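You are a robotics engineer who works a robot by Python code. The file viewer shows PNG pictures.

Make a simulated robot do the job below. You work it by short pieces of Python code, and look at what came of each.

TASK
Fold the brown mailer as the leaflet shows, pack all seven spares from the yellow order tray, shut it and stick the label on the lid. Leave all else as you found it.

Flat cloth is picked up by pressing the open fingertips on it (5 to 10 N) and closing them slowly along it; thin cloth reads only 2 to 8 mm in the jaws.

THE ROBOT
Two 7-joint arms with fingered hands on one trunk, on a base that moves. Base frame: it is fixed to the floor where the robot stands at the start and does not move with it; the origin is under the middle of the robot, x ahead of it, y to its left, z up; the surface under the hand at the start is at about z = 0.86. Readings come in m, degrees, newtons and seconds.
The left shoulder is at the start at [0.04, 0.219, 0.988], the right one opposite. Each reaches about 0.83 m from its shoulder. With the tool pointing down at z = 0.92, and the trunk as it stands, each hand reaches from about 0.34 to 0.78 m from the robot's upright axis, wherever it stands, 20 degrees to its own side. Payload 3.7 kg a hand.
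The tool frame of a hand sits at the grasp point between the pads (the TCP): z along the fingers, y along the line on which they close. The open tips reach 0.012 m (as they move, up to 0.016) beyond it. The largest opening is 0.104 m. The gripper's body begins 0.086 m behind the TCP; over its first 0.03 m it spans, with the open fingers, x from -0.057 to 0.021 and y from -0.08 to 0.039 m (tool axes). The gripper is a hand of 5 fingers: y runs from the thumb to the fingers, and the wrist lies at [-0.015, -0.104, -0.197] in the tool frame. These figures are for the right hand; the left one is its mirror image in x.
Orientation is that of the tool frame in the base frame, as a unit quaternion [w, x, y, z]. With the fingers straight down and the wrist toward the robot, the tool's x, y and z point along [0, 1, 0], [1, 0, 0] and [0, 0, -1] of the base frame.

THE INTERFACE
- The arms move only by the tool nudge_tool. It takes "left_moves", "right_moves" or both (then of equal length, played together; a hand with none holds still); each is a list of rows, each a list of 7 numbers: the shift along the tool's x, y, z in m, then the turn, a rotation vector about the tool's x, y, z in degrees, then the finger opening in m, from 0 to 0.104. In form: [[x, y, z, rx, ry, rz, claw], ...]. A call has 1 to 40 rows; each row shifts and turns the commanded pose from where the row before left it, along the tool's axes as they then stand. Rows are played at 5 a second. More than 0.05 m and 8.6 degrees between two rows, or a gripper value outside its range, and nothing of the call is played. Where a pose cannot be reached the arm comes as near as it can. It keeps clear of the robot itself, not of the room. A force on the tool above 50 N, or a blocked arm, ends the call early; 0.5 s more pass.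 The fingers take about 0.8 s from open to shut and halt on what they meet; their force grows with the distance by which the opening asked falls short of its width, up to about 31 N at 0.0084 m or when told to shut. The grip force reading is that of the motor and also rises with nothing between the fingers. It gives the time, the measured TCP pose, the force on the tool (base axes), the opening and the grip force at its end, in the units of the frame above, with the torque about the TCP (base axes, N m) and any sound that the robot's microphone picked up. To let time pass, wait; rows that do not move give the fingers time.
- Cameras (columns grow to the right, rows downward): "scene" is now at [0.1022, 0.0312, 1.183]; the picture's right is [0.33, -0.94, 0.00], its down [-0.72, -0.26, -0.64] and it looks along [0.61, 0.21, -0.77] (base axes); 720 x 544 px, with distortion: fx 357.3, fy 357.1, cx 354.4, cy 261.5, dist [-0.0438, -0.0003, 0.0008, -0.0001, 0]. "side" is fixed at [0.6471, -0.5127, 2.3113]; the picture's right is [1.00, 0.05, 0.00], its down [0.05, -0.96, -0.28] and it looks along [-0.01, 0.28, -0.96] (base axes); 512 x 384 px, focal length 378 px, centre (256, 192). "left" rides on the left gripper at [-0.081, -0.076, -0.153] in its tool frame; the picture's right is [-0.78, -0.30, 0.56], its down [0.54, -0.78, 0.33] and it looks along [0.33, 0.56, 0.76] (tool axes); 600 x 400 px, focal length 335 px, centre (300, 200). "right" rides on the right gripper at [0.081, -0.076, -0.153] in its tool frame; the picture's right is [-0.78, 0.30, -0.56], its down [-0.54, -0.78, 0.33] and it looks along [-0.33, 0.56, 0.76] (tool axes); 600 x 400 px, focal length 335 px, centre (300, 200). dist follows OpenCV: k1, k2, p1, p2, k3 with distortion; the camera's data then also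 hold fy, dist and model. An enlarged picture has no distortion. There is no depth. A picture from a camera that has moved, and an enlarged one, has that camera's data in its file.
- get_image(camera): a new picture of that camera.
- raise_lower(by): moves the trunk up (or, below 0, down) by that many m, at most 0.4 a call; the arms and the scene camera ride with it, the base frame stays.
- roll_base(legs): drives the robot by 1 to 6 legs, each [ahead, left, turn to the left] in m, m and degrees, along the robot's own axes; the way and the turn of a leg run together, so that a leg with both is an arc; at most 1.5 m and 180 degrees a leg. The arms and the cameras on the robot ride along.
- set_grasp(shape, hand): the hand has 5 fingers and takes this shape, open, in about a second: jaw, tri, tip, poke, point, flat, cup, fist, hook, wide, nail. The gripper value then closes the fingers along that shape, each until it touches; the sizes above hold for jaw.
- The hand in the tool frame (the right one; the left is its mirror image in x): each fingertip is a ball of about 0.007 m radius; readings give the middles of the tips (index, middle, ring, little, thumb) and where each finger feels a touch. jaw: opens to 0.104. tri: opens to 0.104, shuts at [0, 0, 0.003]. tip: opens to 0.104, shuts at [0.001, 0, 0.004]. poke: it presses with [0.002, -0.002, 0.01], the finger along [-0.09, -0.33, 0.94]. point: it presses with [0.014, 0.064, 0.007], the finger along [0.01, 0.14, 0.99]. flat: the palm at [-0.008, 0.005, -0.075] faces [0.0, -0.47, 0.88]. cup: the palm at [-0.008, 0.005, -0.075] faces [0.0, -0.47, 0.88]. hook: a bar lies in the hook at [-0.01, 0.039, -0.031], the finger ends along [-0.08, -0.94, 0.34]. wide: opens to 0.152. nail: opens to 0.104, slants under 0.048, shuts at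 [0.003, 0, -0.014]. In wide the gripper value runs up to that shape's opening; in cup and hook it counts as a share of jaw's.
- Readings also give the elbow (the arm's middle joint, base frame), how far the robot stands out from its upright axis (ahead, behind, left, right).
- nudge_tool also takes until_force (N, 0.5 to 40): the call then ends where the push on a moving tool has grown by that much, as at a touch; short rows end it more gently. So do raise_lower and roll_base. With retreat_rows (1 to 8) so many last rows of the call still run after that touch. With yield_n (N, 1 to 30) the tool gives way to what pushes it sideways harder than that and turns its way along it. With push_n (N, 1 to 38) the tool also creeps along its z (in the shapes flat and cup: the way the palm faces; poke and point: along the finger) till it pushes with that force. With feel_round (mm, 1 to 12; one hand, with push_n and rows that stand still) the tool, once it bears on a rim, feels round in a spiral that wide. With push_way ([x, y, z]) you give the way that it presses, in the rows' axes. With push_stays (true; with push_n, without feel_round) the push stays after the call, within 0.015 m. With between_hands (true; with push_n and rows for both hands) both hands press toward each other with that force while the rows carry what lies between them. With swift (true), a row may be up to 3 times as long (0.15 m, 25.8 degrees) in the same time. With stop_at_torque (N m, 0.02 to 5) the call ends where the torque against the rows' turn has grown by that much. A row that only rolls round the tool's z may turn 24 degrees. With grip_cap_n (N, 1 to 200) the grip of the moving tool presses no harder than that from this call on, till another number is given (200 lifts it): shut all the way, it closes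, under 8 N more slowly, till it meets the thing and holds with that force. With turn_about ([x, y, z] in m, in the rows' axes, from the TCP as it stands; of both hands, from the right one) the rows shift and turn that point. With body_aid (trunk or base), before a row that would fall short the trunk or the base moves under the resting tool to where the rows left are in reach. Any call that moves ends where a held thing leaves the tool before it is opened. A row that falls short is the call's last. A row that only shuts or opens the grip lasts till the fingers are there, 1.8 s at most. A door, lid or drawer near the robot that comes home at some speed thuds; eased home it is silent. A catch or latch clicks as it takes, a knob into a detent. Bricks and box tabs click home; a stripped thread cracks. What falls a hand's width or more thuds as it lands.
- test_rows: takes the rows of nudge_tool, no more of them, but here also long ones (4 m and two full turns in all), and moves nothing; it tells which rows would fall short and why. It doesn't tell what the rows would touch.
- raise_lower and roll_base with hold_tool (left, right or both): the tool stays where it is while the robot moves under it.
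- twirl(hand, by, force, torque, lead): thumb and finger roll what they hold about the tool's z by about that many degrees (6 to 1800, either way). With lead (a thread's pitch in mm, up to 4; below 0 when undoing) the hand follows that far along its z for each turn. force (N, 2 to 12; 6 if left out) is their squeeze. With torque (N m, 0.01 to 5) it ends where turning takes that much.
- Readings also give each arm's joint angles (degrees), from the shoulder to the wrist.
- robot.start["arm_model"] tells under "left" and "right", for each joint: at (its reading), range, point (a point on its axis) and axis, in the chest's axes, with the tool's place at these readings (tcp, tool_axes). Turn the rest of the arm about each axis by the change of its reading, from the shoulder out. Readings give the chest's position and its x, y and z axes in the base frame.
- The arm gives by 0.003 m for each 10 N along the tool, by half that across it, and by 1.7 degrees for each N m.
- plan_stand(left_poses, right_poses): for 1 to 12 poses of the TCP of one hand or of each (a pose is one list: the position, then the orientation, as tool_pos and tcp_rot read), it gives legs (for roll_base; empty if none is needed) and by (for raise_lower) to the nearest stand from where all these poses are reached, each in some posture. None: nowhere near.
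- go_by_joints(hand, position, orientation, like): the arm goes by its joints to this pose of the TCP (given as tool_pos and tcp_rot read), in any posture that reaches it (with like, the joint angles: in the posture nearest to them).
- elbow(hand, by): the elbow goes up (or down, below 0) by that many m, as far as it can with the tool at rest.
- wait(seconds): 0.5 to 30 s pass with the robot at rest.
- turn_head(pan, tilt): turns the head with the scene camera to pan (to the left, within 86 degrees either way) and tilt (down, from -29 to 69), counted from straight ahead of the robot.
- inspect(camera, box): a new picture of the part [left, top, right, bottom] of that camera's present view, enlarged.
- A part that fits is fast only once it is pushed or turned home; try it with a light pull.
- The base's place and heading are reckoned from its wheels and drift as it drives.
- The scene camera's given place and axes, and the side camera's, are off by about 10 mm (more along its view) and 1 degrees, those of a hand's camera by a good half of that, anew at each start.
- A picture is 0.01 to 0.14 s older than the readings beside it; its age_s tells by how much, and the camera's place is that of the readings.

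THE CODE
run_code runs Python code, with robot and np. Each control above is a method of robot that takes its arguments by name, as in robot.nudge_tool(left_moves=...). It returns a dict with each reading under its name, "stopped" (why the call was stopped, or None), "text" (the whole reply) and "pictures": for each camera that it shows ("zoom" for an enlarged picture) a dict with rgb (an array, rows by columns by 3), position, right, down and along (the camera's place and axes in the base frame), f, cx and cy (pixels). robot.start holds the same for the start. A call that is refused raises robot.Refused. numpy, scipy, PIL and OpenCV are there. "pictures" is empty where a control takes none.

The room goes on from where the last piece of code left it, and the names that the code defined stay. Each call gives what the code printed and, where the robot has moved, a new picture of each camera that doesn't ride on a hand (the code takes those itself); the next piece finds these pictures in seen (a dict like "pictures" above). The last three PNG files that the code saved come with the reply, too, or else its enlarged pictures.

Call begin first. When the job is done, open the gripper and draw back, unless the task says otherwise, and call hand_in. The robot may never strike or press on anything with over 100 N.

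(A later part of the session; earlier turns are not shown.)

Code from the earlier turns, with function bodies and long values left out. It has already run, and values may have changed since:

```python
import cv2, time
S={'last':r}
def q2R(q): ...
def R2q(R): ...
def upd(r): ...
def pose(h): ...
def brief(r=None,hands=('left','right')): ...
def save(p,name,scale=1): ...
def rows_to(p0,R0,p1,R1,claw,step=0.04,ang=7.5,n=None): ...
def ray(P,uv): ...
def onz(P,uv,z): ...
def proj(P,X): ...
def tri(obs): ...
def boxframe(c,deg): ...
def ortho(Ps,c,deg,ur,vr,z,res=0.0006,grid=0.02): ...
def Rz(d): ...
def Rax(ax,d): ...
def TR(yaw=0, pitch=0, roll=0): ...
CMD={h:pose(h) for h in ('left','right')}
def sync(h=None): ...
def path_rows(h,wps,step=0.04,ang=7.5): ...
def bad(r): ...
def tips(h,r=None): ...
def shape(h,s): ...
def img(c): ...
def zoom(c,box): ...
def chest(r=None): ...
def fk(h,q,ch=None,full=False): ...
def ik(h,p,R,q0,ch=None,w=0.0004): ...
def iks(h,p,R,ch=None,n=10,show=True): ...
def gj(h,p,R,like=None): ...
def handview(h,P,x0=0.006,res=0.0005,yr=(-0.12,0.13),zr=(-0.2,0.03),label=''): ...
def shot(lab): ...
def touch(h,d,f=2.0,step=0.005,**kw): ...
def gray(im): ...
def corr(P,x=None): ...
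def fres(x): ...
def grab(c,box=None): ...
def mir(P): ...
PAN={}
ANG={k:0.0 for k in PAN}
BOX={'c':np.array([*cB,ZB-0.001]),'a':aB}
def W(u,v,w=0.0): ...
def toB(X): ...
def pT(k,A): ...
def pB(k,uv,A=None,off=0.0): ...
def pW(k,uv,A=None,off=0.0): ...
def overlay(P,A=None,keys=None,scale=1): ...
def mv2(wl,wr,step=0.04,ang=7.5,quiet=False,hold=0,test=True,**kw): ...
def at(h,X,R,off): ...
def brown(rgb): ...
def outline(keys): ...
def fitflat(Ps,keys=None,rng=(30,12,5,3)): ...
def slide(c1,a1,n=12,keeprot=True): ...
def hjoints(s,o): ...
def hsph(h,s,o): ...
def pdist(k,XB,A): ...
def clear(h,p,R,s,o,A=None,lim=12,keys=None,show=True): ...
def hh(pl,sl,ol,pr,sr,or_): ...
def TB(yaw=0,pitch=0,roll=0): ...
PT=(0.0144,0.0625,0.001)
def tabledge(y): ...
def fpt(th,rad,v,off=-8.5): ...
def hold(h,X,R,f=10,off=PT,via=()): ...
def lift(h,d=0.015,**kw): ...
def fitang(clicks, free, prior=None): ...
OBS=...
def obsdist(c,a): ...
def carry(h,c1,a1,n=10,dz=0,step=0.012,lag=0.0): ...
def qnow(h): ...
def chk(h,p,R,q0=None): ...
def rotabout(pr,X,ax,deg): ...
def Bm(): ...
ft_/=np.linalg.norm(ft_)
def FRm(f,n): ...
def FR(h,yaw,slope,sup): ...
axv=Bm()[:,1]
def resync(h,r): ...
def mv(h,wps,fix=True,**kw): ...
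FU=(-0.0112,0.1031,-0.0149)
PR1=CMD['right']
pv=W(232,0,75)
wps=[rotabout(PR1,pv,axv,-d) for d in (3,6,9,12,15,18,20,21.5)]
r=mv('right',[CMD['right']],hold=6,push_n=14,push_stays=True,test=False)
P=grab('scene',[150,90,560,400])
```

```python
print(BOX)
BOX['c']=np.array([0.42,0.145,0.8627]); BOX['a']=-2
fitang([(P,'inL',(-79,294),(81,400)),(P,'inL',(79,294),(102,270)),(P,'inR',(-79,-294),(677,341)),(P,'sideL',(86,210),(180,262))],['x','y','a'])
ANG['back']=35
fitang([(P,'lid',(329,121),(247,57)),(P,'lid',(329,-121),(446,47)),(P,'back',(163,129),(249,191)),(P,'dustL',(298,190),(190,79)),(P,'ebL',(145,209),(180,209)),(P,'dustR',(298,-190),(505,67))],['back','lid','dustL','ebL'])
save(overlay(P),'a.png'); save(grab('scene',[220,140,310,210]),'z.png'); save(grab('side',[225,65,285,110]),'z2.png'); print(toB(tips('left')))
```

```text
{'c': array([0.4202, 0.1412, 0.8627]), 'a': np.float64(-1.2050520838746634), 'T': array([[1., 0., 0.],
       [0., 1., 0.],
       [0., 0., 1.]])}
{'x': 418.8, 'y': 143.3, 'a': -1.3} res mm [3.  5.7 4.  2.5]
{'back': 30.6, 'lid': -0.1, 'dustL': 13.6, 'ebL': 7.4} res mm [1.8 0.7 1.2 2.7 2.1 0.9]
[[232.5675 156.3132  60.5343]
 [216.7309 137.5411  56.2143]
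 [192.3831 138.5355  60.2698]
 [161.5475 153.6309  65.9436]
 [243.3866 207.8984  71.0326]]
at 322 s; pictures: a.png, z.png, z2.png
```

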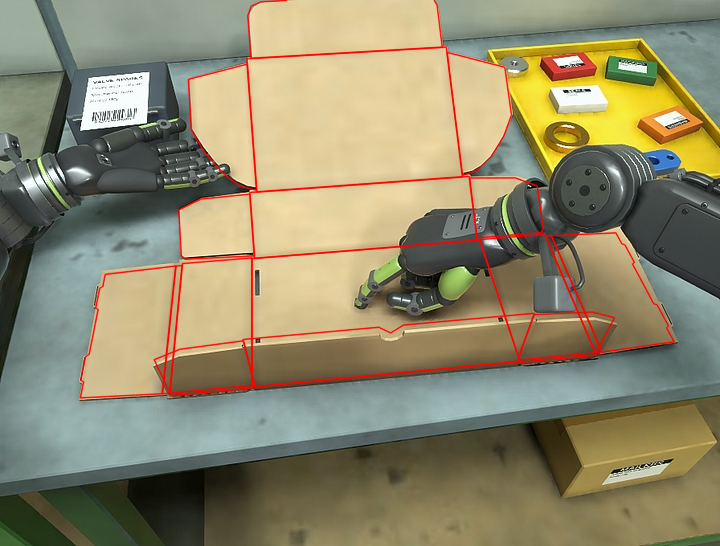

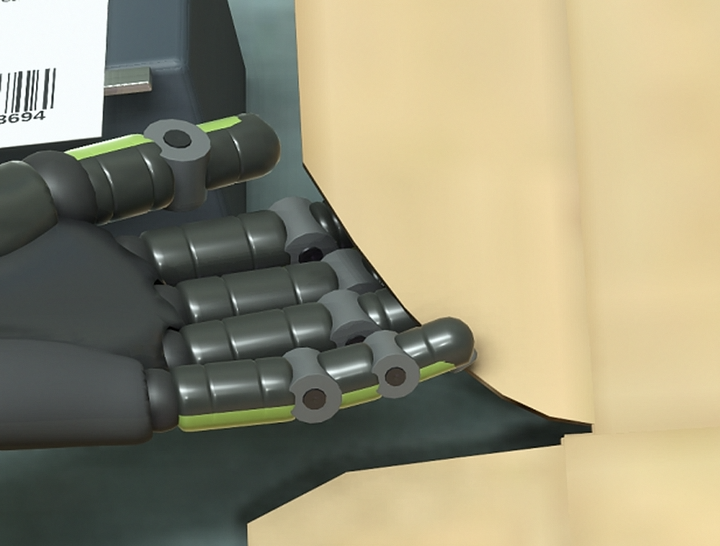

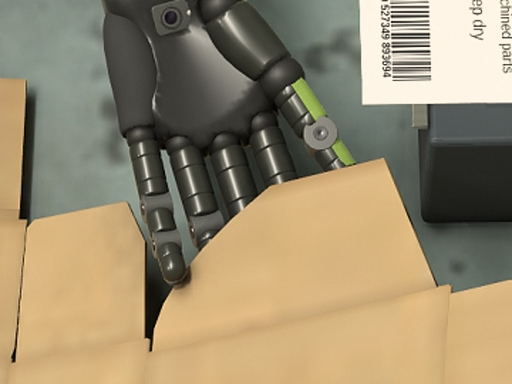

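```python
r=mv('right',[CMD['right']],hold=8,push_n=20,push_stays=True,test=False); print(toB(tips('right'))[0],r['left_contact_force'])
P=grab('scene',[150,90,560,400]); fitflat([P],['sideL','sideR','inL','inR'],(8,4,3))
PL0=CMD['left']; cr=W(85,0,0); axv=Bm()[:,1]
wps=[rotabout(PL0,cr,axv,-d) for d in (5,10,15,20,25)]
q=None
for w in wps[::2]: q=chk('left',*w,q)
mv('left',wps,step=0.008,hold=3); print(toB(tips('right'))[0],S['last']['right_contact_force'])
P=grab('scene',[150,20,560,400]); save(overlay(P,{**ANG,'back':56}),'a.png')
```

```text
t 324.4 stopped: None
  right [0.4061, 0.1003, 0.8592] y [0.4  0.9  0.13] z [ 0.05  0.12 -0.99] F [-2.4, -7.1, 17.5] open 0.0001 gf 0.1 J [70.6, 24.1, -81.4, 78.3, 100.3, -49.8, -41.5] el [0.1149, -0.1792, 1.0606]
  > left_touch: [-, -, [0.0357, 0.0754, -0.0397], -, -]
  > right_touch: [[0.0164, 0.0651, 0.005], -, -, -, -]
  > right joints allow a turn about the tool's z of: [200.0, -70.0]
[-0.4756 20.0028  4.5133] [0.9, 1.6, -1.8]
box [0.4157 0.1445 0.8627] -1.38 n 35 med 0.18 bias 0.5
left [ 38.  21.  17.  49. 108. -79.  85.] err 0.000 margin 36 elbow [0.242 0.485 0.943] wrist [0.532 0.531 0.934]
left [ 35.  21.  18.  55. 111. -80.  78.] err 0.000 margin 35 elbow [0.229 0.487 0.931] wrist [0.519 0.531 0.937]
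left [ 32.  21.  18.  61. 115. -82.  70.] err 0.000 margin 33 elbow [0.216 0.49  0.92 ] wrist [0.506 0.532 0.937]
t 328.6 stopped: None
  left [0.5518, 0.3424, 1.0435] y [ 0.51 -0.7  -0.49] z [-0.11 -0.62  0.77] F [1.8, 0.3, -1.0] open 0.0003 gf 0.0 J [29.9, 34.1, -4.9, 61.1, 140.6, -70.5, 61.7] el [0.2099, 0.5519, 0.9391]
  > left_touch: [-, -, [0.0354, 0.0734, -0.0389], -, -]
  > right_touch: [[0.0156, 0.0648, 0.0033], -, -, -, -]
  > left joints allow a turn about the tool's z of: [110.0, -40.0]
[ 2.4656 18.9187  4.2132] [-2.7, -5.8, 17.6]
at 329 s; pictures: scene, side, a.png
```

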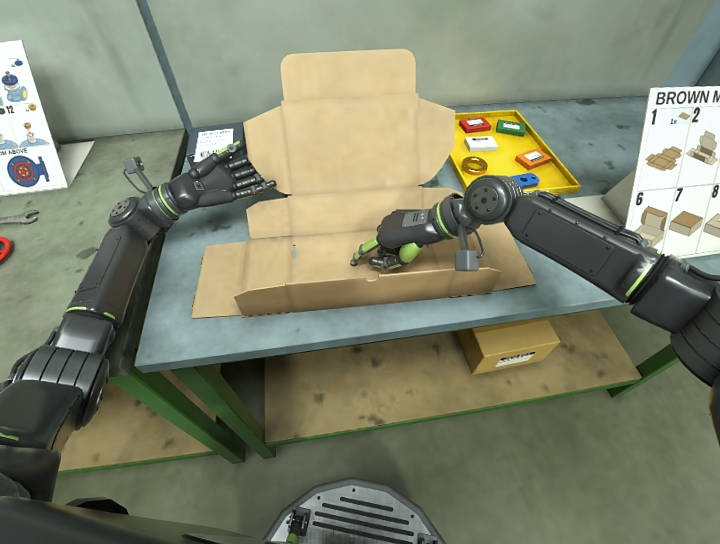

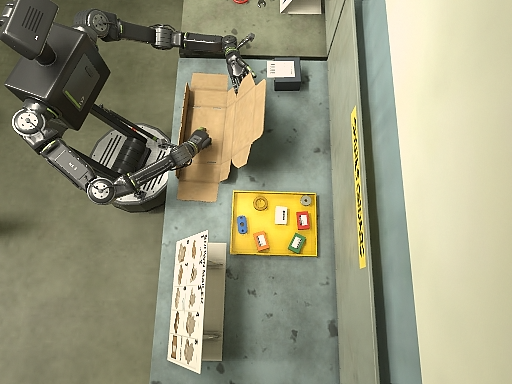

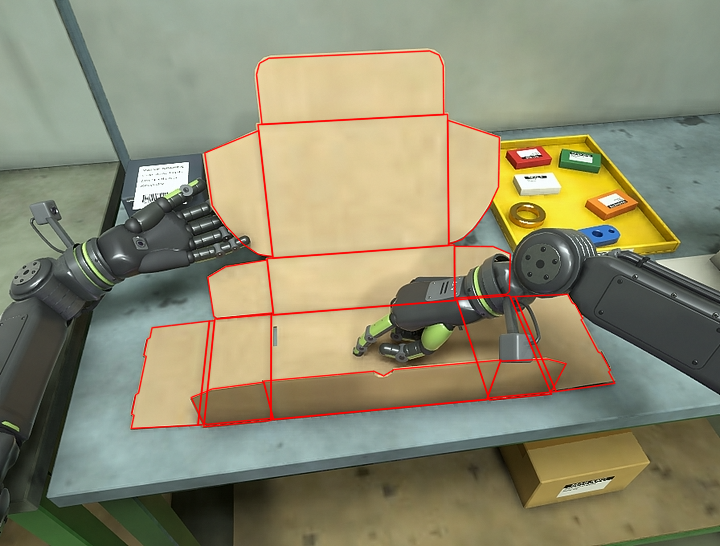

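```python
for a in (90,100,110): clear('right',*pose('right'),'point',0,{**ANG,'back':a},lim=40,keys=['back','lid','dustR','ebR','tuck'])
r=upd(robot.elbow(hand='left',by=0.06)); brief(r,('left',))
wps=[rotabout(PL0,cr,axv,-d) for d in (30,35,40,45,50,55,60,65,70)]
q=None
for w in wps[::4]: q=chk('left',*w,q)
mv('left',wps,step=0.012,hold=3); print(toB(tips('right'))[0],S['last']['right_contact_force'])
P=grab('scene'); save(overlay(P,{**ANG,'back':101}),'a.png')
```

```text
{'back': ('palm', 34.5), 'lid': ('palm', 34.3), 'table': ('idx3', -2.4)}
{'back': ('palm', 21.3), 'lid': ('palm', 19.3), 'table': ('idx3', -2.4)}
{'back': ('palm', 9.8), 'lid': ('palm', 3.3), 'dustR': ('wrist', 15.2), 'table': ('idx3', -2.4)}
t 331.1 stopped: None
  left [0.5517, 0.3422, 1.0435] y [ 0.52 -0.7  -0.49] z [-0.11 -0.62  0.78] F [2.0, 0.7, -1.7] open 0.0003 gf 0.1 J [53.5, -0.8, 72.7, 60.9, 58.0, -114.8, 68.4] el [0.2649, 0.3671, 0.9769]
  > left_touch: [-, -, [0.0364, 0.0728, -0.0389], -, -]
  > left hand out of reach, approached as far as the arm can: row 1
  > right_touch: [[0.0154, 0.0639, 0.0052], -, -, -, -]
left [ 30.  20.  19.  63. 117. -83.  66.] err 0.000 margin 32 elbow [0.209 0.491 0.916] wrist [0.499 0.532 0.937]
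left [ 24.  21.  18.  70. 124. -87.  48.] err 0.000 margin 28 elbow [0.184 0.501 0.901] wrist [0.475 0.532 0.929]
left [ 19.  23.  14.  73. 131. -93.  27.] err 0.000 margin 22 elbow [0.162 0.519 0.893] wrist [0.454 0.533 0.913]
t 335.7 stopped: stopped in row 18 (left hand): the arm was blocked (forearm on something outside); the commanded pose is now the measured one
  left [0.4285, 0.3439, 1.0433] y [ 0.71 -0.7  -0.03] z [-0.59 -0.62  0.52] F [1.1, -0.4, -2.4] open 0.0003 gf 0.1 J [34.1, 1.7, 48.5, 74.2, 97.1, -114.8, 44.1] el [0.2059, 0.3945, 0.9043]
  > left_touch: [-, -, [0.0347, 0.0622, -0.0497], [0.0516, 0.0778, -0.0431], -]
  > right_touch: [[0.0162, 0.0581, 0.0075], -, -, -, -]
  > left joints allow a turn about the tool's z of: [90.0, -70.0]
  > the left forearm leant on something, up to 48 N
  > hardest press of base, trunk or arm so far: 43 N
  > stops so far: 1
  > stopped in row 18 (left hand): the arm was blocked (forearm on something outside); the commanded pose is now the measured one
[-1.8796 14.7506  4.2153] [-2.0, -2.0, 9.3]
at 336 s; hardest press of base, trunk or arm so far: 43 N; pictures: scene, side, a.png
```

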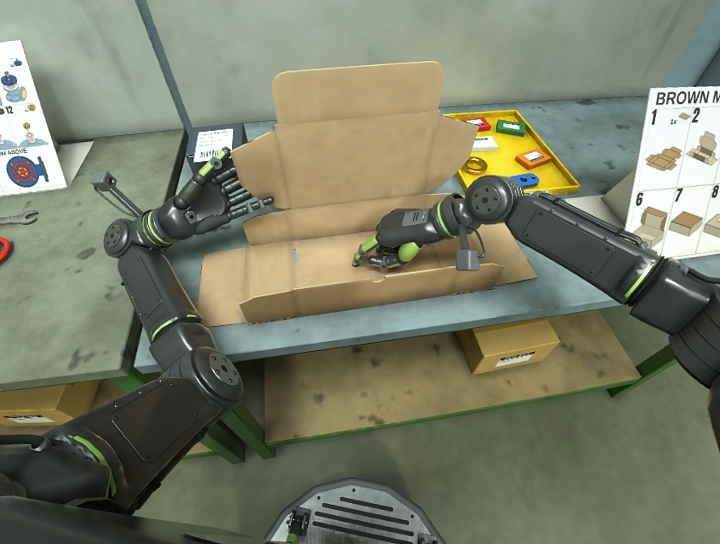

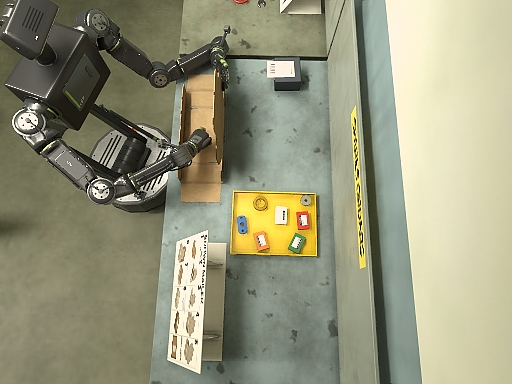

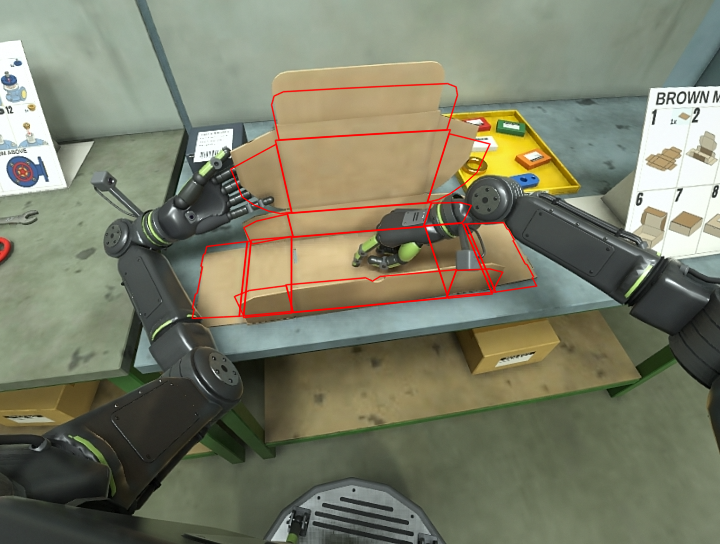

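```python
p,R=CMD['left']
w=rotabout(PL0,cr,axv,-50); mv('left',[(w[0]+[0,0,0.006],w[1])],step=0.012,fix=False)
w=rotabout(PL0,cr,axv,-35); mv('left',[(w[0]+[0,0,0.006],w[1])],step=0.012,fix=False)
print(toB(tips('right'))[0],S['last']['right_contact_force'])
```

```text
t 337.1 stopped: None
  left [0.4703, 0.3425, 1.0552] y [ 0.67 -0.71 -0.22] z [-0.43 -0.61  0.66] F [0.2, 1.6, -0.7] open 0.0003 gf 0.1 J [32.7, 6.1, 41.4, 71.9, 100.3, -103.7, 56.6] el [0.207, 0.4209, 0.9047]
  > left_touch: [-, -, [0.0349, 0.0619, -0.0497], [0.0516, 0.0705, -0.051], -]
  > right_touch: [[0.0124, 0.063, 0.0044], -, -, -, -]
  > left joints allow a turn about the tool's z of: [100.0, -60.0]
  > hardest press of base, trunk or arm so far: 43 N
  > stops so far: 1
t 338.6 stopped: None
  left [0.5185, 0.3409, 1.0546] y [ 0.59 -0.71 -0.4 ] z [-0.24 -0.62  0.75] F [-0.2, 0.5, -2.3] open 0.0003 gf 0.1 J [32.2, 12.5, 31.6, 67.1, 104.9, -92.1, 67.7] el [0.2108, 0.4501, 0.9096]
  > left_touch: [-, -, [0.0362, 0.0621, -0.0509], [0.0501, 0.0697, -0.0505], -]
  > right_touch: [[0.0142, 0.0633, 0.0038], -, -, -, -]
  > left joints allow a turn about the tool's z of: [110.0, -50.0]
  > hardest press of base, trunk or arm so far: 43 N
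  > stops so far: 1
[ 3.6384 20.9177  3.6328] [0.2, -1.4, 4.1]
at 339 s; hardest press of base, trunk or arm so far: 43 N; pictures: scene, side
```

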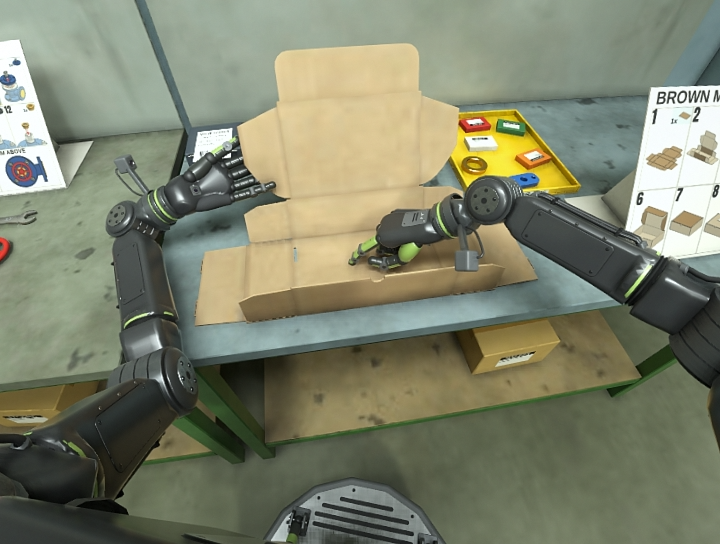

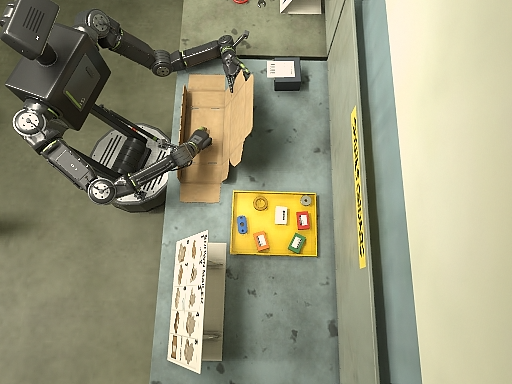

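```python
def armclear(h,q=None):
    q=qnow(h) if q is None else q; pts=fk(h,q,None,True)[2]
    X=np.r_[np.linspace(pts[1],pts[3],8),np.linspace(pts[3],pts[5],14)]; rad=np.r_[np.full(8,0.06),np.linspace(0.062,0.047,14)]
    d=np.hypot(np.maximum(0,0.268-X[:,0]),np.maximum(0,X[:,2]-0.861))-rad
    # leaflet board: from (0.345,z .86) leaning to (0.46,z 1.10), y<-0.31
    a=np.array([0.345,0.861]);b=np.array([0.47,1.11]); t=np.clip((X[:,[0,2]]-a)@(b-a)/((b-a)@(b-a)),0,1); e=np.linalg.norm(X[:,[0,2]]-(a+t[:,None]*(b-a)),axis=1)
    dl=np.hypot(e,np.maximum(0,X[:,1]+0.305))-rad
    return round(float(d.min())*1000),round(float(dl.min())*1000)
print(armclear('left'),armclear('left',np.array([34.1,1.7,48.5,74.2,97.1,-114.8,44.1])))
p,R=CMD['left']; f=R@ft_
mv('left',[(p-f*0.03+[0,0,0.008],R)],step=0.01,fix=False); print(armclear('left'))
mv('left',[(p-f*0.075+[0,0,0.04],R)],step=0.015,fix=False); print(armclear('left'))
mv('left',[(p-f*0.085+[0,0,0.14],R)],step=0.02,fix=False); print(armclear('left'))
```

```text
(-6, 706) (-9, 653)
t 339.9 stopped: None
  left [0.5091, 0.3688, 1.0604] y [ 0.59 -0.71 -0.39] z [-0.24 -0.62  0.75] F [0.6, -0.4, -0.5] open 0.0003 gf 0.0 J [30.6, 14.6, 33.7, 68.7, 106.9, -94.0, 69.5] el [0.2056, 0.4641, 0.9063]
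  > left_touch: [-, -, [0.0366, 0.0748, -0.0373], -, -]
  > right_touch: [[0.0134, 0.0626, 0.0042], -, -, -, -]
  > left joints allow a turn about the tool's z of: [120.0, -50.0]
  > hardest press of base, trunk or arm so far: 43 N
  > stops so far: 1
(-5, 721)
t 341.2 stopped: None
  left [0.4956, 0.4126, 1.083] y [ 0.59 -0.7  -0.39] z [-0.24 -0.62  0.75] F [0.1, 0.9, -0.2] open 0.0003 gf 0.0 J [29.6, 18.7, 36.6, 71.7, 110.0, -96.2, 74.9] el [0.2038, 0.4906, 0.9056]
  > left_touch: [-, -, [0.0347, 0.0997, -0.0187], -, -]
  > right_touch: [[0.0152, 0.0618, 0.0048], -, -, -, -]
  > left joints allow a turn about the tool's z of: [130.0, -40.0]
  > hardest press of base, trunk or arm so far: 43 N
  > stops so far: 1
(2, 744)
t 342.9 stopped: None
  left [0.4927, 0.4236, 1.1799] y [ 0.59 -0.71 -0.39] z [-0.24 -0.61  0.75] F [-0.1, 0.5, 0.1] open 0.0003 gf 0.1 J [35.3, 22.6, 35.2, 80.4, 111.0, -91.4, 89.6] el [0.2314, 0.5005, 0.9334]
  > right_touch: [[0.0142, 0.0618, 0.0045], -, -, -, -]
  > left joints allow a turn about the tool's z of: [160.0, -50.0]
  > hardest press of base, trunk or arm so far: 43 N
  > stops so far: 1
resync left 3.2 0.3
(20, 754)
at 343 s; hardest press of base, trunk or arm so far: 43 N; pictures: scene, side
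```

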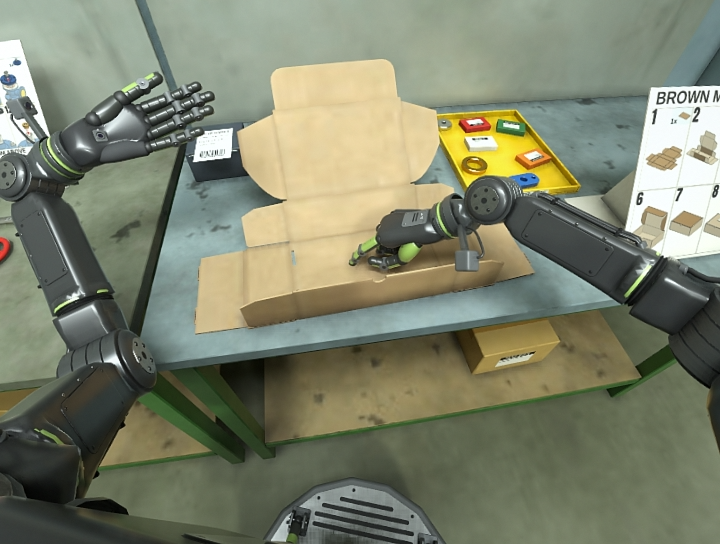

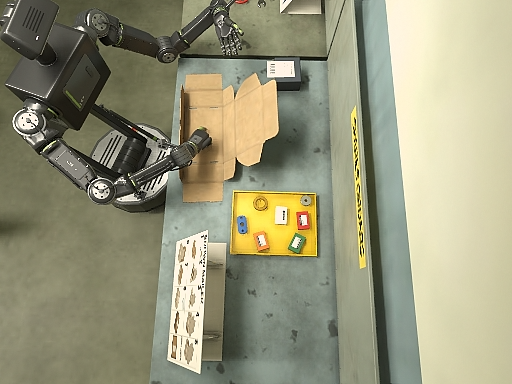

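```python
lift('right',0.01); p,R=CMD['right']
mv('right',[(p+[-0.02,-0.01,0.11],R),((0.30,-0.02,1.06),TR(40,5))],quiet=True)
r=upd(robot.raise_lower(by=0.065)); sync(); print(r['trunk travel left (down, up)'],r['chest position'],armclear('left'))
q,e,m=ik('left',np.array((0.42,0.50,1.15)),TR(-70,10),np.array([88,50,-70,100,95,-70,-10.])); print(q,e,m)
q0=qnow('left'); print([ (armclear('left',q0+(q-q0)*t)[0],fk('left',q0+(q-q0)*t)[0].round(2).tolist()) for t in np.linspace(0,1,6)])
```

```text
resync right 3.0 0.5
[-0.462, 0.01] [-0.0854, 0.2348, 1.2217] (78, 758)
[ 71.4361  91.9791 -52.7433  97.2626 126.2855 -74.4681 -45.1427] 7.711227737005444e-05 37.71453975711718
[(78, [0.49, 0.42, 1.24]), (127, [0.46, 0.37, 1.29]), (184, [0.44, 0.35, 1.28]), (240, [0.43, 0.37, 1.25]), (291, [0.43, 0.42, 1.2]), (336, [0.42, 0.5, 1.15])]
at 348 s; hardest press of base, trunk or arm so far: 43 N; pictures: scene, side
```

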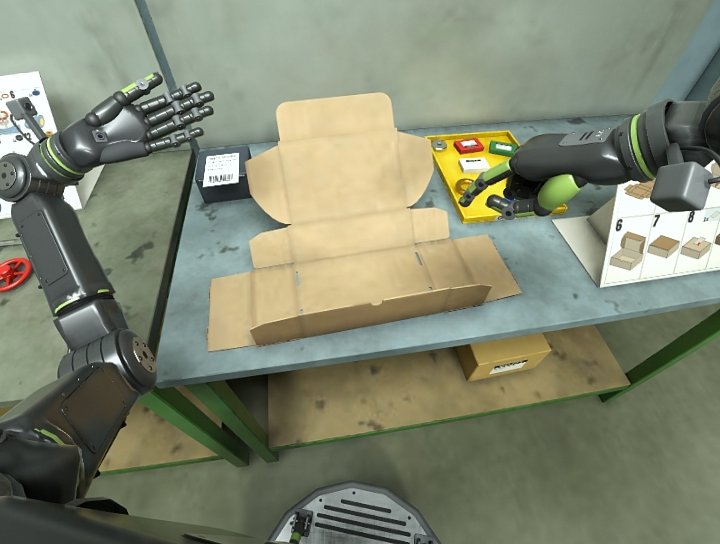

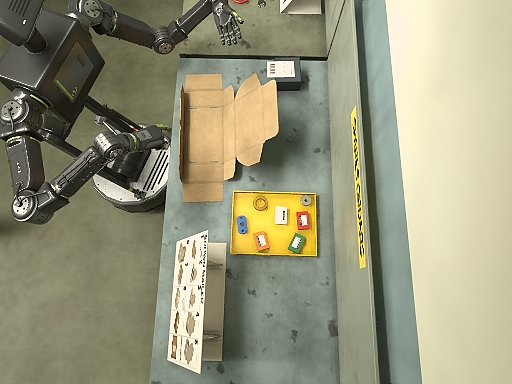

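```python
gj('left',(0.42,0.52,1.17),TR(-65,10),[85,70,-60,97,112,-75,-25]); print(armclear('left'))
shape('left','point')
P=grab('scene',[190,80,540,370]); Ps=grab('side',[160,60,300,210]); save(P,'a.png'); save(Ps,'b.png')
```

```text
t 352.1 stopped: None
  left [0.4201, 0.52, 1.1702] y [ 0.42 -0.89  0.17] z [ 0.07 -0.16 -0.99] F [-0.3, -0.6, -0.1] open 0.0003 gf 0.1 J [55.7, 94.4, -34.2, 96.2, 126.1, -75.4, -41.0] el [0.1143, 0.7321, 1.2397]
  > hardest press of base, trunk or arm so far: 43 N
  > stops so far: 1
(349, 803)
at 353 s; hardest press of base, trunk or arm so far: 43 N; pictures: scene, side, a.png, b.png
```

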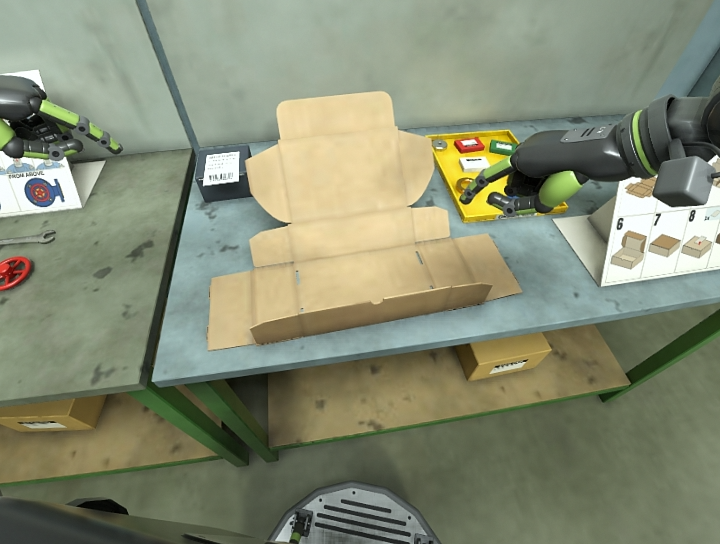

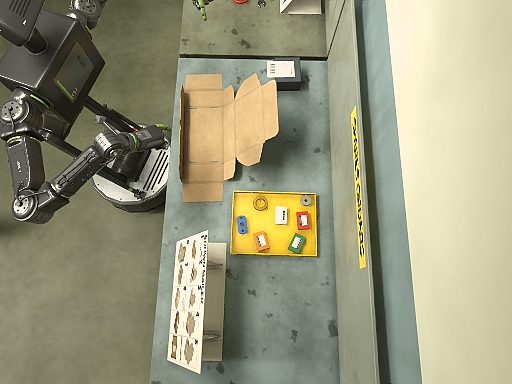

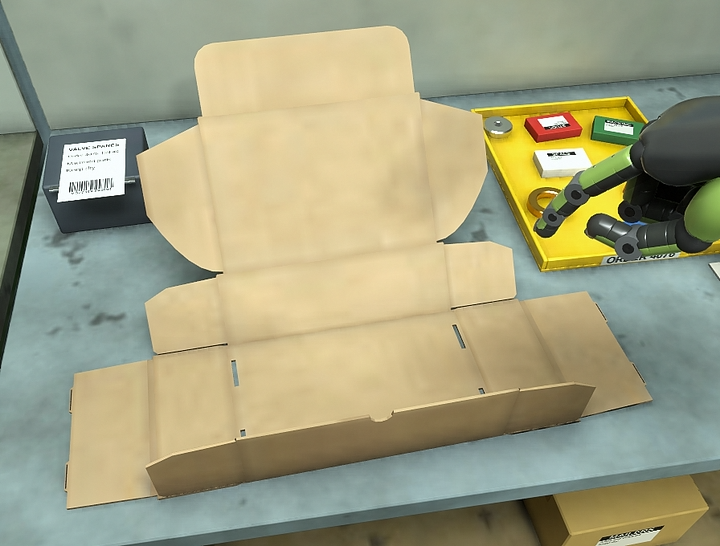

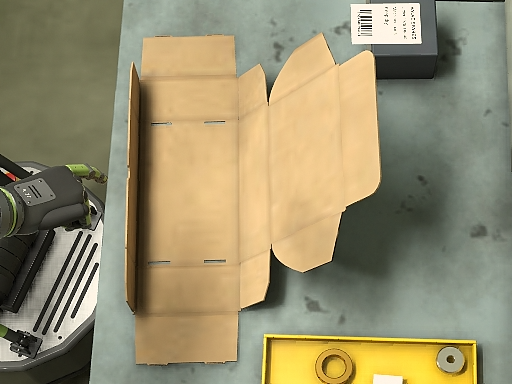

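```python
ANG['back']=48
fitang([(P,'inL',(-79,294),(68,507)),(P,'inL',(79,294),(74,373)),(P,'inR',(-79,-294),(652,400)),(P,'inR',(79,-294),(587,292)),
 (P,'lid',(329,121),(198,118)),(P,'lid',(329,-121),(419,93)),(P,'back',(163,129),(217,273)),(P,'back',(163,-129),(443,243)),(P,'dustL',(298,190),(137,155)),(P,'dustR',(298,-190),(481,115)),(P,'ebL',(145,209),(146,304)),(P,'ebR',(145,-209),(511,251)),
 (P,'efL',(-145,209),(146,466)),(P,'efR',(-145,-209),(595,388)),(P,'front',(-163,11),(371,415)),(P,'front',(-163,-11),(392,412))],['x','y','a','back','lid','dustL','dustR','ebL','ebR','front','efL','efR'])
save(overlay(P),'a.png'); save(overlay(Ps,scale=1.5),'b.png')
```

```text
{'x': 412.9, 'y': 142.1, 'a': 3.9, 'back': 47.6, 'lid': -1.9, 'dustL': 1.7, 'dustR': -1.0, 'ebL': 20.5, 'ebR': -1.5, 'front': 89.7, 'efL': -0.1, 'efR': -0.8} res mm [1.9 0.7 1.6 1.1 0.7 0.3 1.9 1.3 0.2 0.1 0.9 3.2 0.8 1.8 1.5 1.6]
at 353 s; hardest press of base, trunk or arm so far: 43 N; pictures: a.png, b.png
```

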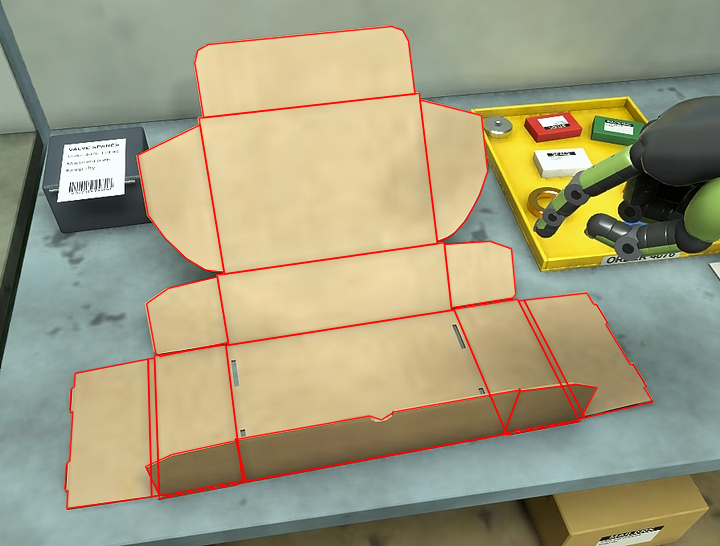

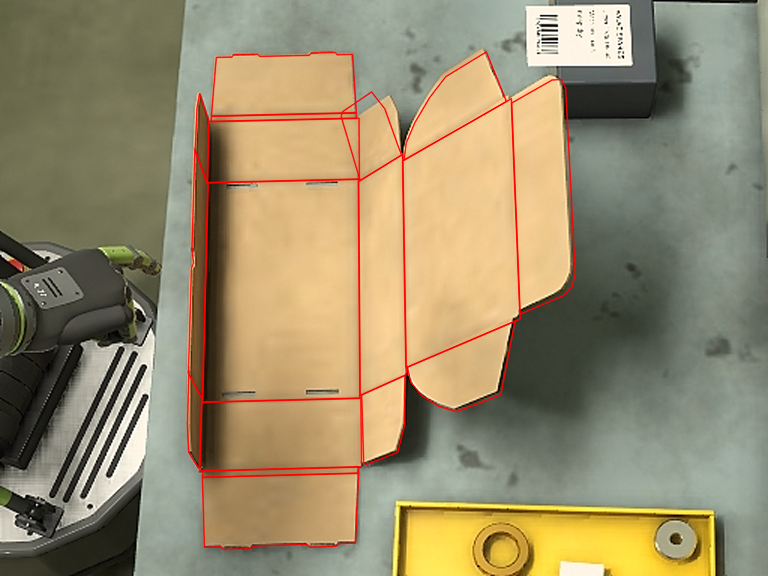

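```python
for k in ('ebL','ebR','dustL','dustR','efL','efR'): ANG[k]=0
_brief=brief
def brief(r=None,hands=('left','right')):
    r=dict(r or S['last']); r['text']='\n'.join(l for l in r['text'].split('\n') if not l.startswith(('stops so far','stopped in row')) and 'joints allow' not in l and 'so far: 43 N' not in l)
    _brief(r,hands); print('   armclear',[armclear(h) for h in hands])
def obsdist(c,a):
    X=np.concatenate([np.concatenate([np.linspace(q[i],q[(i+1)%len(q)],5) for i in range(len(q))]) for q in [pB(k,PAN[k][3]) for k in PAN]])
    X=(X@Rz(a).T); Z=X[:,2]; X=X[:,:2]/1000+c[:2]; Hh={'disp':100,'tray':45,'leaf':260}
    return {k:round(min(np.hypot(max(0,-cv2.pointPolygonTest((v*1000).astype(np.float32),(float(x*1000),float(y*1000)),True)),max(0,z-Hh[k])) for (x,y),z in zip(X,Z))) for k,v in OBS.items()}
OBS['disp']=np.array([(0.675,0.364),(0.83,0.364),(0.83,0.485),(0.675,0.485)])
shape('right','jaw')
mv('right',[(W(-85,-10,150),TB(0),0.06),(W(-85,-10,40),TB(0),0.06)],quiet=True)
r=mv('right',[(None,None,0.0)],hold=3,grip_cap_n=22,quiet=True,fix=False); print(toB(tips('right')))
carry('right',(0.41,0.15),44,n=12)
P=grab('scene',[190,80,540,370]); save(overlay(P),'a.png')
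```

```text
resync right 4.7 0.2
[[-82.3173  -5.8269  35.6045]
 [-82.688  -22.7276  34.905 ]
 [-80.7769 -38.724   40.1119]
 [-82.3807 -55.6256  51.109 ]
 [-94.3082 -12.1463  35.9712]]
{'disp': 86, 'tray': 9, 'leaf': 153} {'disp': 99, 'tray': 0, 'leaf': 154} {'disp': 110, 'tray': 0, 'leaf': 158} {'disp': 114, 'tray': 0, 'leaf': 167} {'disp': 117, 'tray': 0, 'leaf': 180} {'disp': 118, 'tray': 0, 'leaf': 197} t 363.1 stopped: None
  right [0.357, 0.0798, 0.9038] y [ 0.73  0.69 -0.  ] z [ 0. -0. -1.] F [0.2, -0.2, 0.5] open 0.0 gf 22.0 J [86.8, 30.9, -107.7, 99.9, 74.1, -35.3, 15.1] el [0.1023, -0.2125, 1.1984]
  > right_touch: [[0.0096, 0.0019, 0.0046], [-0.0071, -0.0091, 0.001], -, -, [0.0028, -0.0064, 0.0033]]
   armclear [(194, 270)]
at 363 s; hardest press of base, trunk or arm so far: 43 N; pictures: scene, side, a.png
```

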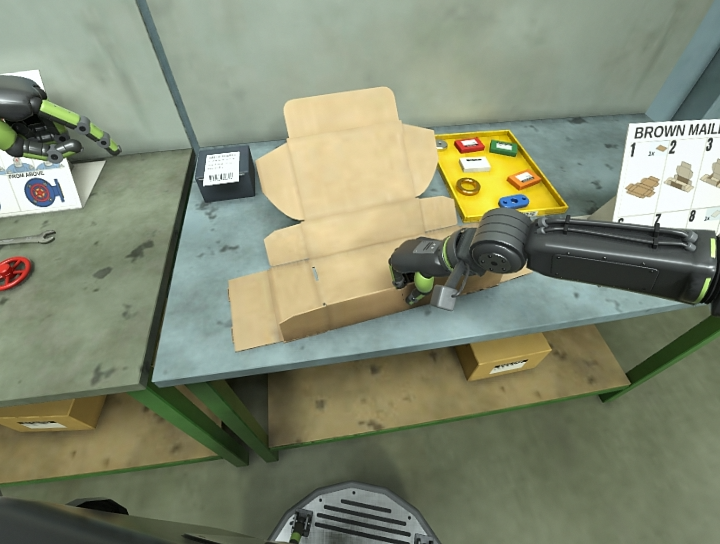

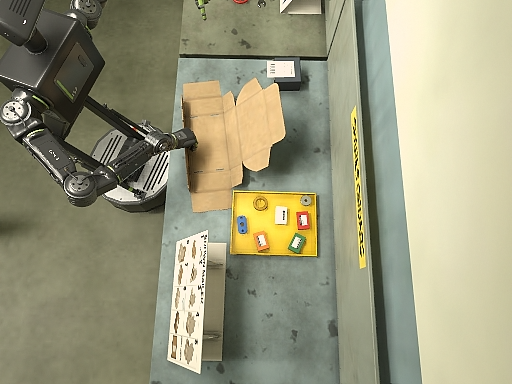

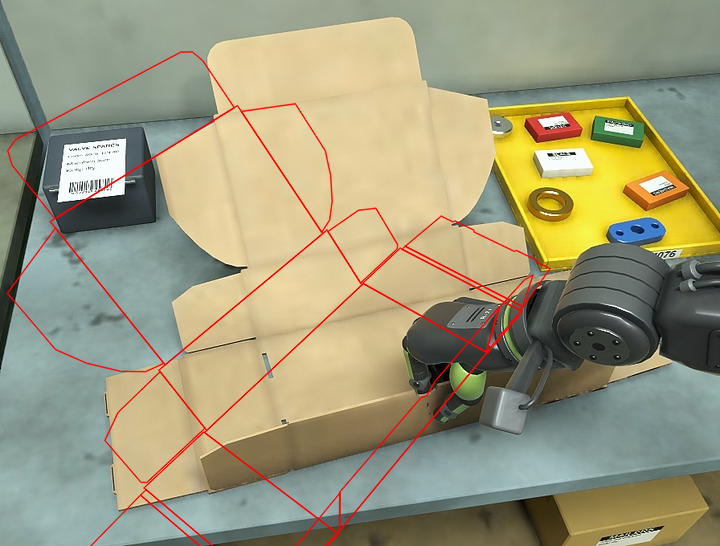

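```python
p,R=CMD['right']
mv('right',[(p+[-0.03,0.03,0],Rz(-25)@R),(p+[-0.045,0.09,0],Rz(-32)@R)],step=0.012,hold=2)
P=grab('scene',[190,80,540,370]); Ps2=grab('side',[160,60,300,210]); save(P,'a.png')
Pt=grab('side',[220,180,330,265]); save(Pt,'t.png')
```

```text
t 365.7 stopped: None
  right [0.3107, 0.1707, 0.9034] y [ 0.98  0.21 -0.  ] z [-0. -0. -1.] F [-0.2, -0.1, 0.0] open 0.0 gf 22.3 J [77.5, 17.2, -100.7, 113.6, 36.6, -70.8, 77.8] el [0.144, -0.1471, 1.1492]
  > right_touch: [[0.0097, -0.0033, 0.0046], [-0.0084, -0.004, 0.0021], [-0.0266, -0.006, -0.0027], -, [-0.0002, -0.0061, 0.003]]
   armclear [(200, 282)]
at 366 s; hardest press of base, trunk or arm so far: 43 N; pictures: scene, side, a.png, t.png
```

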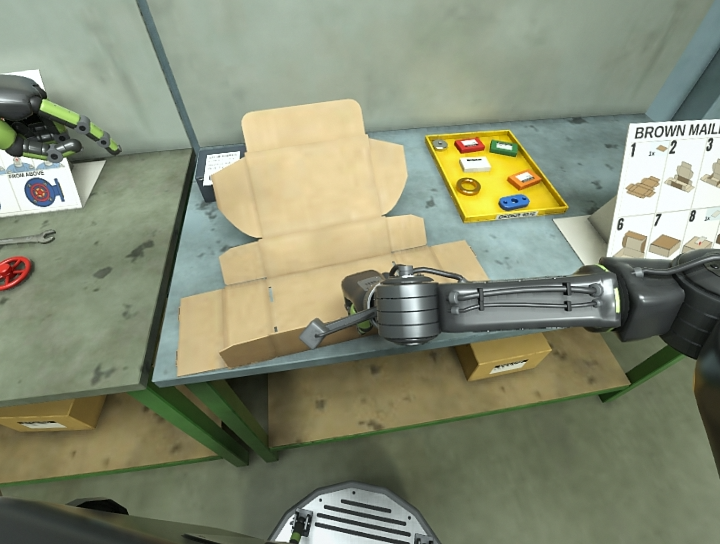

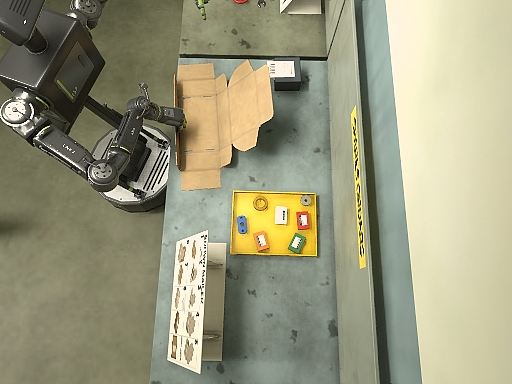

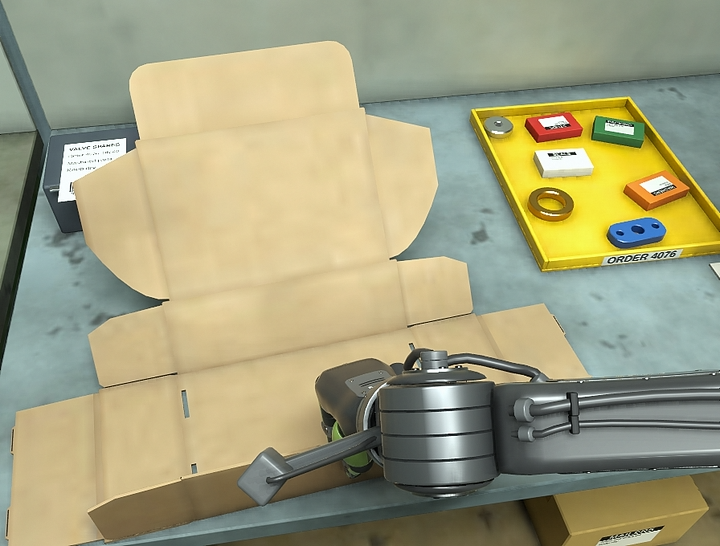

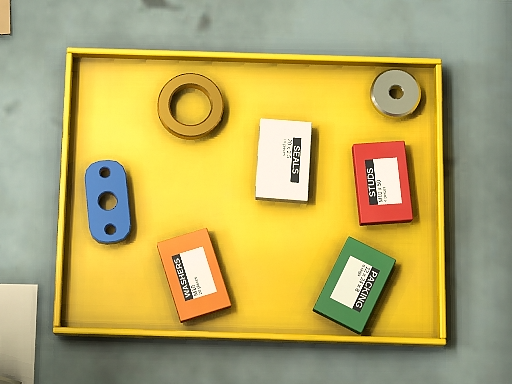

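```python
def masks(P):
    g=P['rgb'].astype(np.float32); s=g.sum(2)+1; r,gg,b=g[...,0]/s,g[...,1]/s,g[...,2]/s
    br=(r-b>0.07)&(r-b<0.36)&(r-gg>0.025)&(r-gg<0.14)&(b>0.14)
    bg=(b-r>-0.035)&(gg-r>0.008)&(s>200)
    return br,bg
def rmask(P,ss=1):
    H,Wd=P['rgb'].shape[:2]; m=np.zeros((H,Wd),np.uint8)
    for k in PAN:
        X=pW(k,PAN[k][3])
        if (((X-P['position'])@P['along'])<0.02).any(): continue
        cv2.fillPoly(m,[np.round(proj(P,X)*16).astype(np.int32)],255,cv2.LINE_AA,4)
    return m.astype(np.float32)/255
def getx(k): return BOX['c'][0]*1000 if k=='x' else BOX['c'][1]*1000 if k=='y' else BOX['a'] if k=='a' else ANG[k]
def setv(k,v):
    if k=='x': BOX['c'][0]=v/1000
    elif k=='y': BOX['c'][1]=v/1000
    elif k=='a': BOX['a']=v
    else: ANG[k]=v
def fitmask(Ps,free=('x','y','a'),steps=(8,4,2,1,0.5,0.25)):
    Ms=[]
    for P in Ps:
        br,bg=masks(P); Ms.append(bg.astype(np.float32)-0.6*br)
    def cost(): return sum(float((rmask(P)*M).sum()) for P,M in zip(Ps,Ms))
    c=cost()
    for st in steps:
        for it in range(12):
            imp=False
            for k in free:
                d=st*(0.4 if k=='a' else 1); v=getx(k)
                for sg in (1,-1):
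                    setv(k,v+sg*d); c2=cost()
                    if c2<c-1e-3: c=c2;imp=True;break
                else: setv(k,v)
            if not imp: break
    print({k:round(float(getx(k)),1) for k in free})
def look(free=('x','y','a'),box=None,side=True,steps=(8,4,2,1,0.5,0.25),name='a.png'):
    P0=grab('scene'); X=np.concatenate([pW(k,PAN[k][3]) for k in PAN]); uv=proj(P0,X)
    b=box or [max(0,uv[:,0].min()-30),max(0,uv[:,1].min()-30),min(720,uv[:,0].max()+30),min(544,uv[:,1].max()+30)]
    P=grab('scene',b); S['P']=P
    if side:
        uv=proj(corr(dict(seen['side'],cam='side')),X); Ps=grab('side',[max(0,uv[:,0].min()-15),max(0,uv[:,1].min()-15),uv[:,0].max()+15,uv[:,1].max()+15]); S['Ps']=Ps
        if free: fitmask([Ps],[k for k in free if k in 'xya'],steps[:4]) 
    if free: fitmask([P],free,steps[1:])
    save(overlay(P),name)
    if side: save(overlay(Ps,scale=1.3),'s_'+name)
    return P
BOX['c'][:2]=(0.395,0.2);BOX['a']=8
P=look()
for a in (15,25,35,45): print(obsdist(np.array([0.405,0.195]),a))
```

```text
{'x': 386.0, 'y': 195.0, 'a': 7.2}
{'x': 388.5, 'y': 193.2, 'a': 7.2}
{'disp': 94, 'tray': 30, 'leaf': 204}
{'disp': 101, 'tray': 39, 'leaf': 208}
{'disp': 102, 'tray': 32, 'leaf': 222}
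{'disp': 96, 'tray': 34, 'leaf': 244}
at 366 s; hardest press of base, trunk or arm so far: 43 N; pictures: a.png, s_a.png
```

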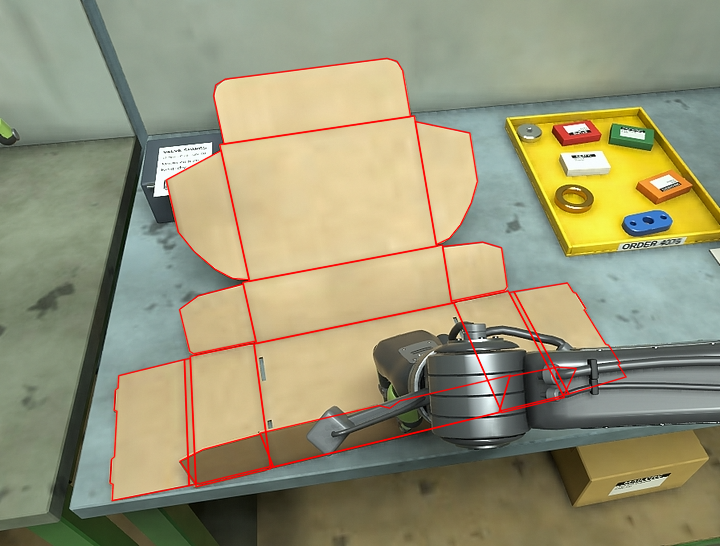

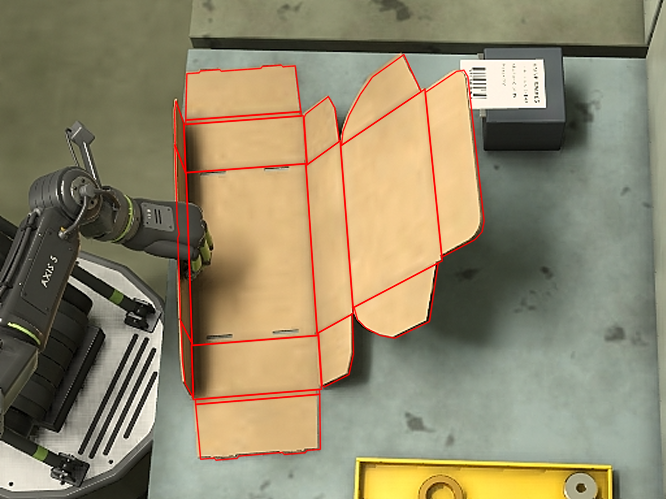

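```python
carry('right',(0.408,0.197),48,n=12)
BOX['a']=42
P=look()
```

```text
{'disp': 101, 'tray': 34, 'leaf': 202} {'disp': 103, 'tray': 37, 'leaf': 205} {'disp': 106, 'tray': 42, 'leaf': 211} {'disp': 103, 'tray': 35, 'leaf': 222} {'disp': 98, 'tray': 30, 'leaf': 236} {'disp': 95, 'tray': 45, 'leaf': 256} t 368.8 stopped: None
  right [0.3613, 0.1263, 0.9032] y [ 0.61  0.8  -0.  ] z [-0. -0. -1.] F [-0.6, -0.1, -0.5] open 0.0 gf 21.7 J [88.0, 22.8, -109.4, 94.5, 84.0, -33.1, 3.5] el [0.133, -0.1772, 1.2038]
  > right_touch: [[0.0069, -0.0008, 0.0034], [-0.0096, -0.0046, 0.0024], -, -, [-0.0006, -0.0061, 0.0028]]
   armclear [(193, 279)]
{'x': 417.0, 'y': 186.0, 'a': 37.2}
{'x': 418.8, 'y': 184.5, 'a': 37.5}
at 369 s; hardest press of base, trunk or arm so far: 43 N; pictures: scene, side, a.png, s_a.png
```

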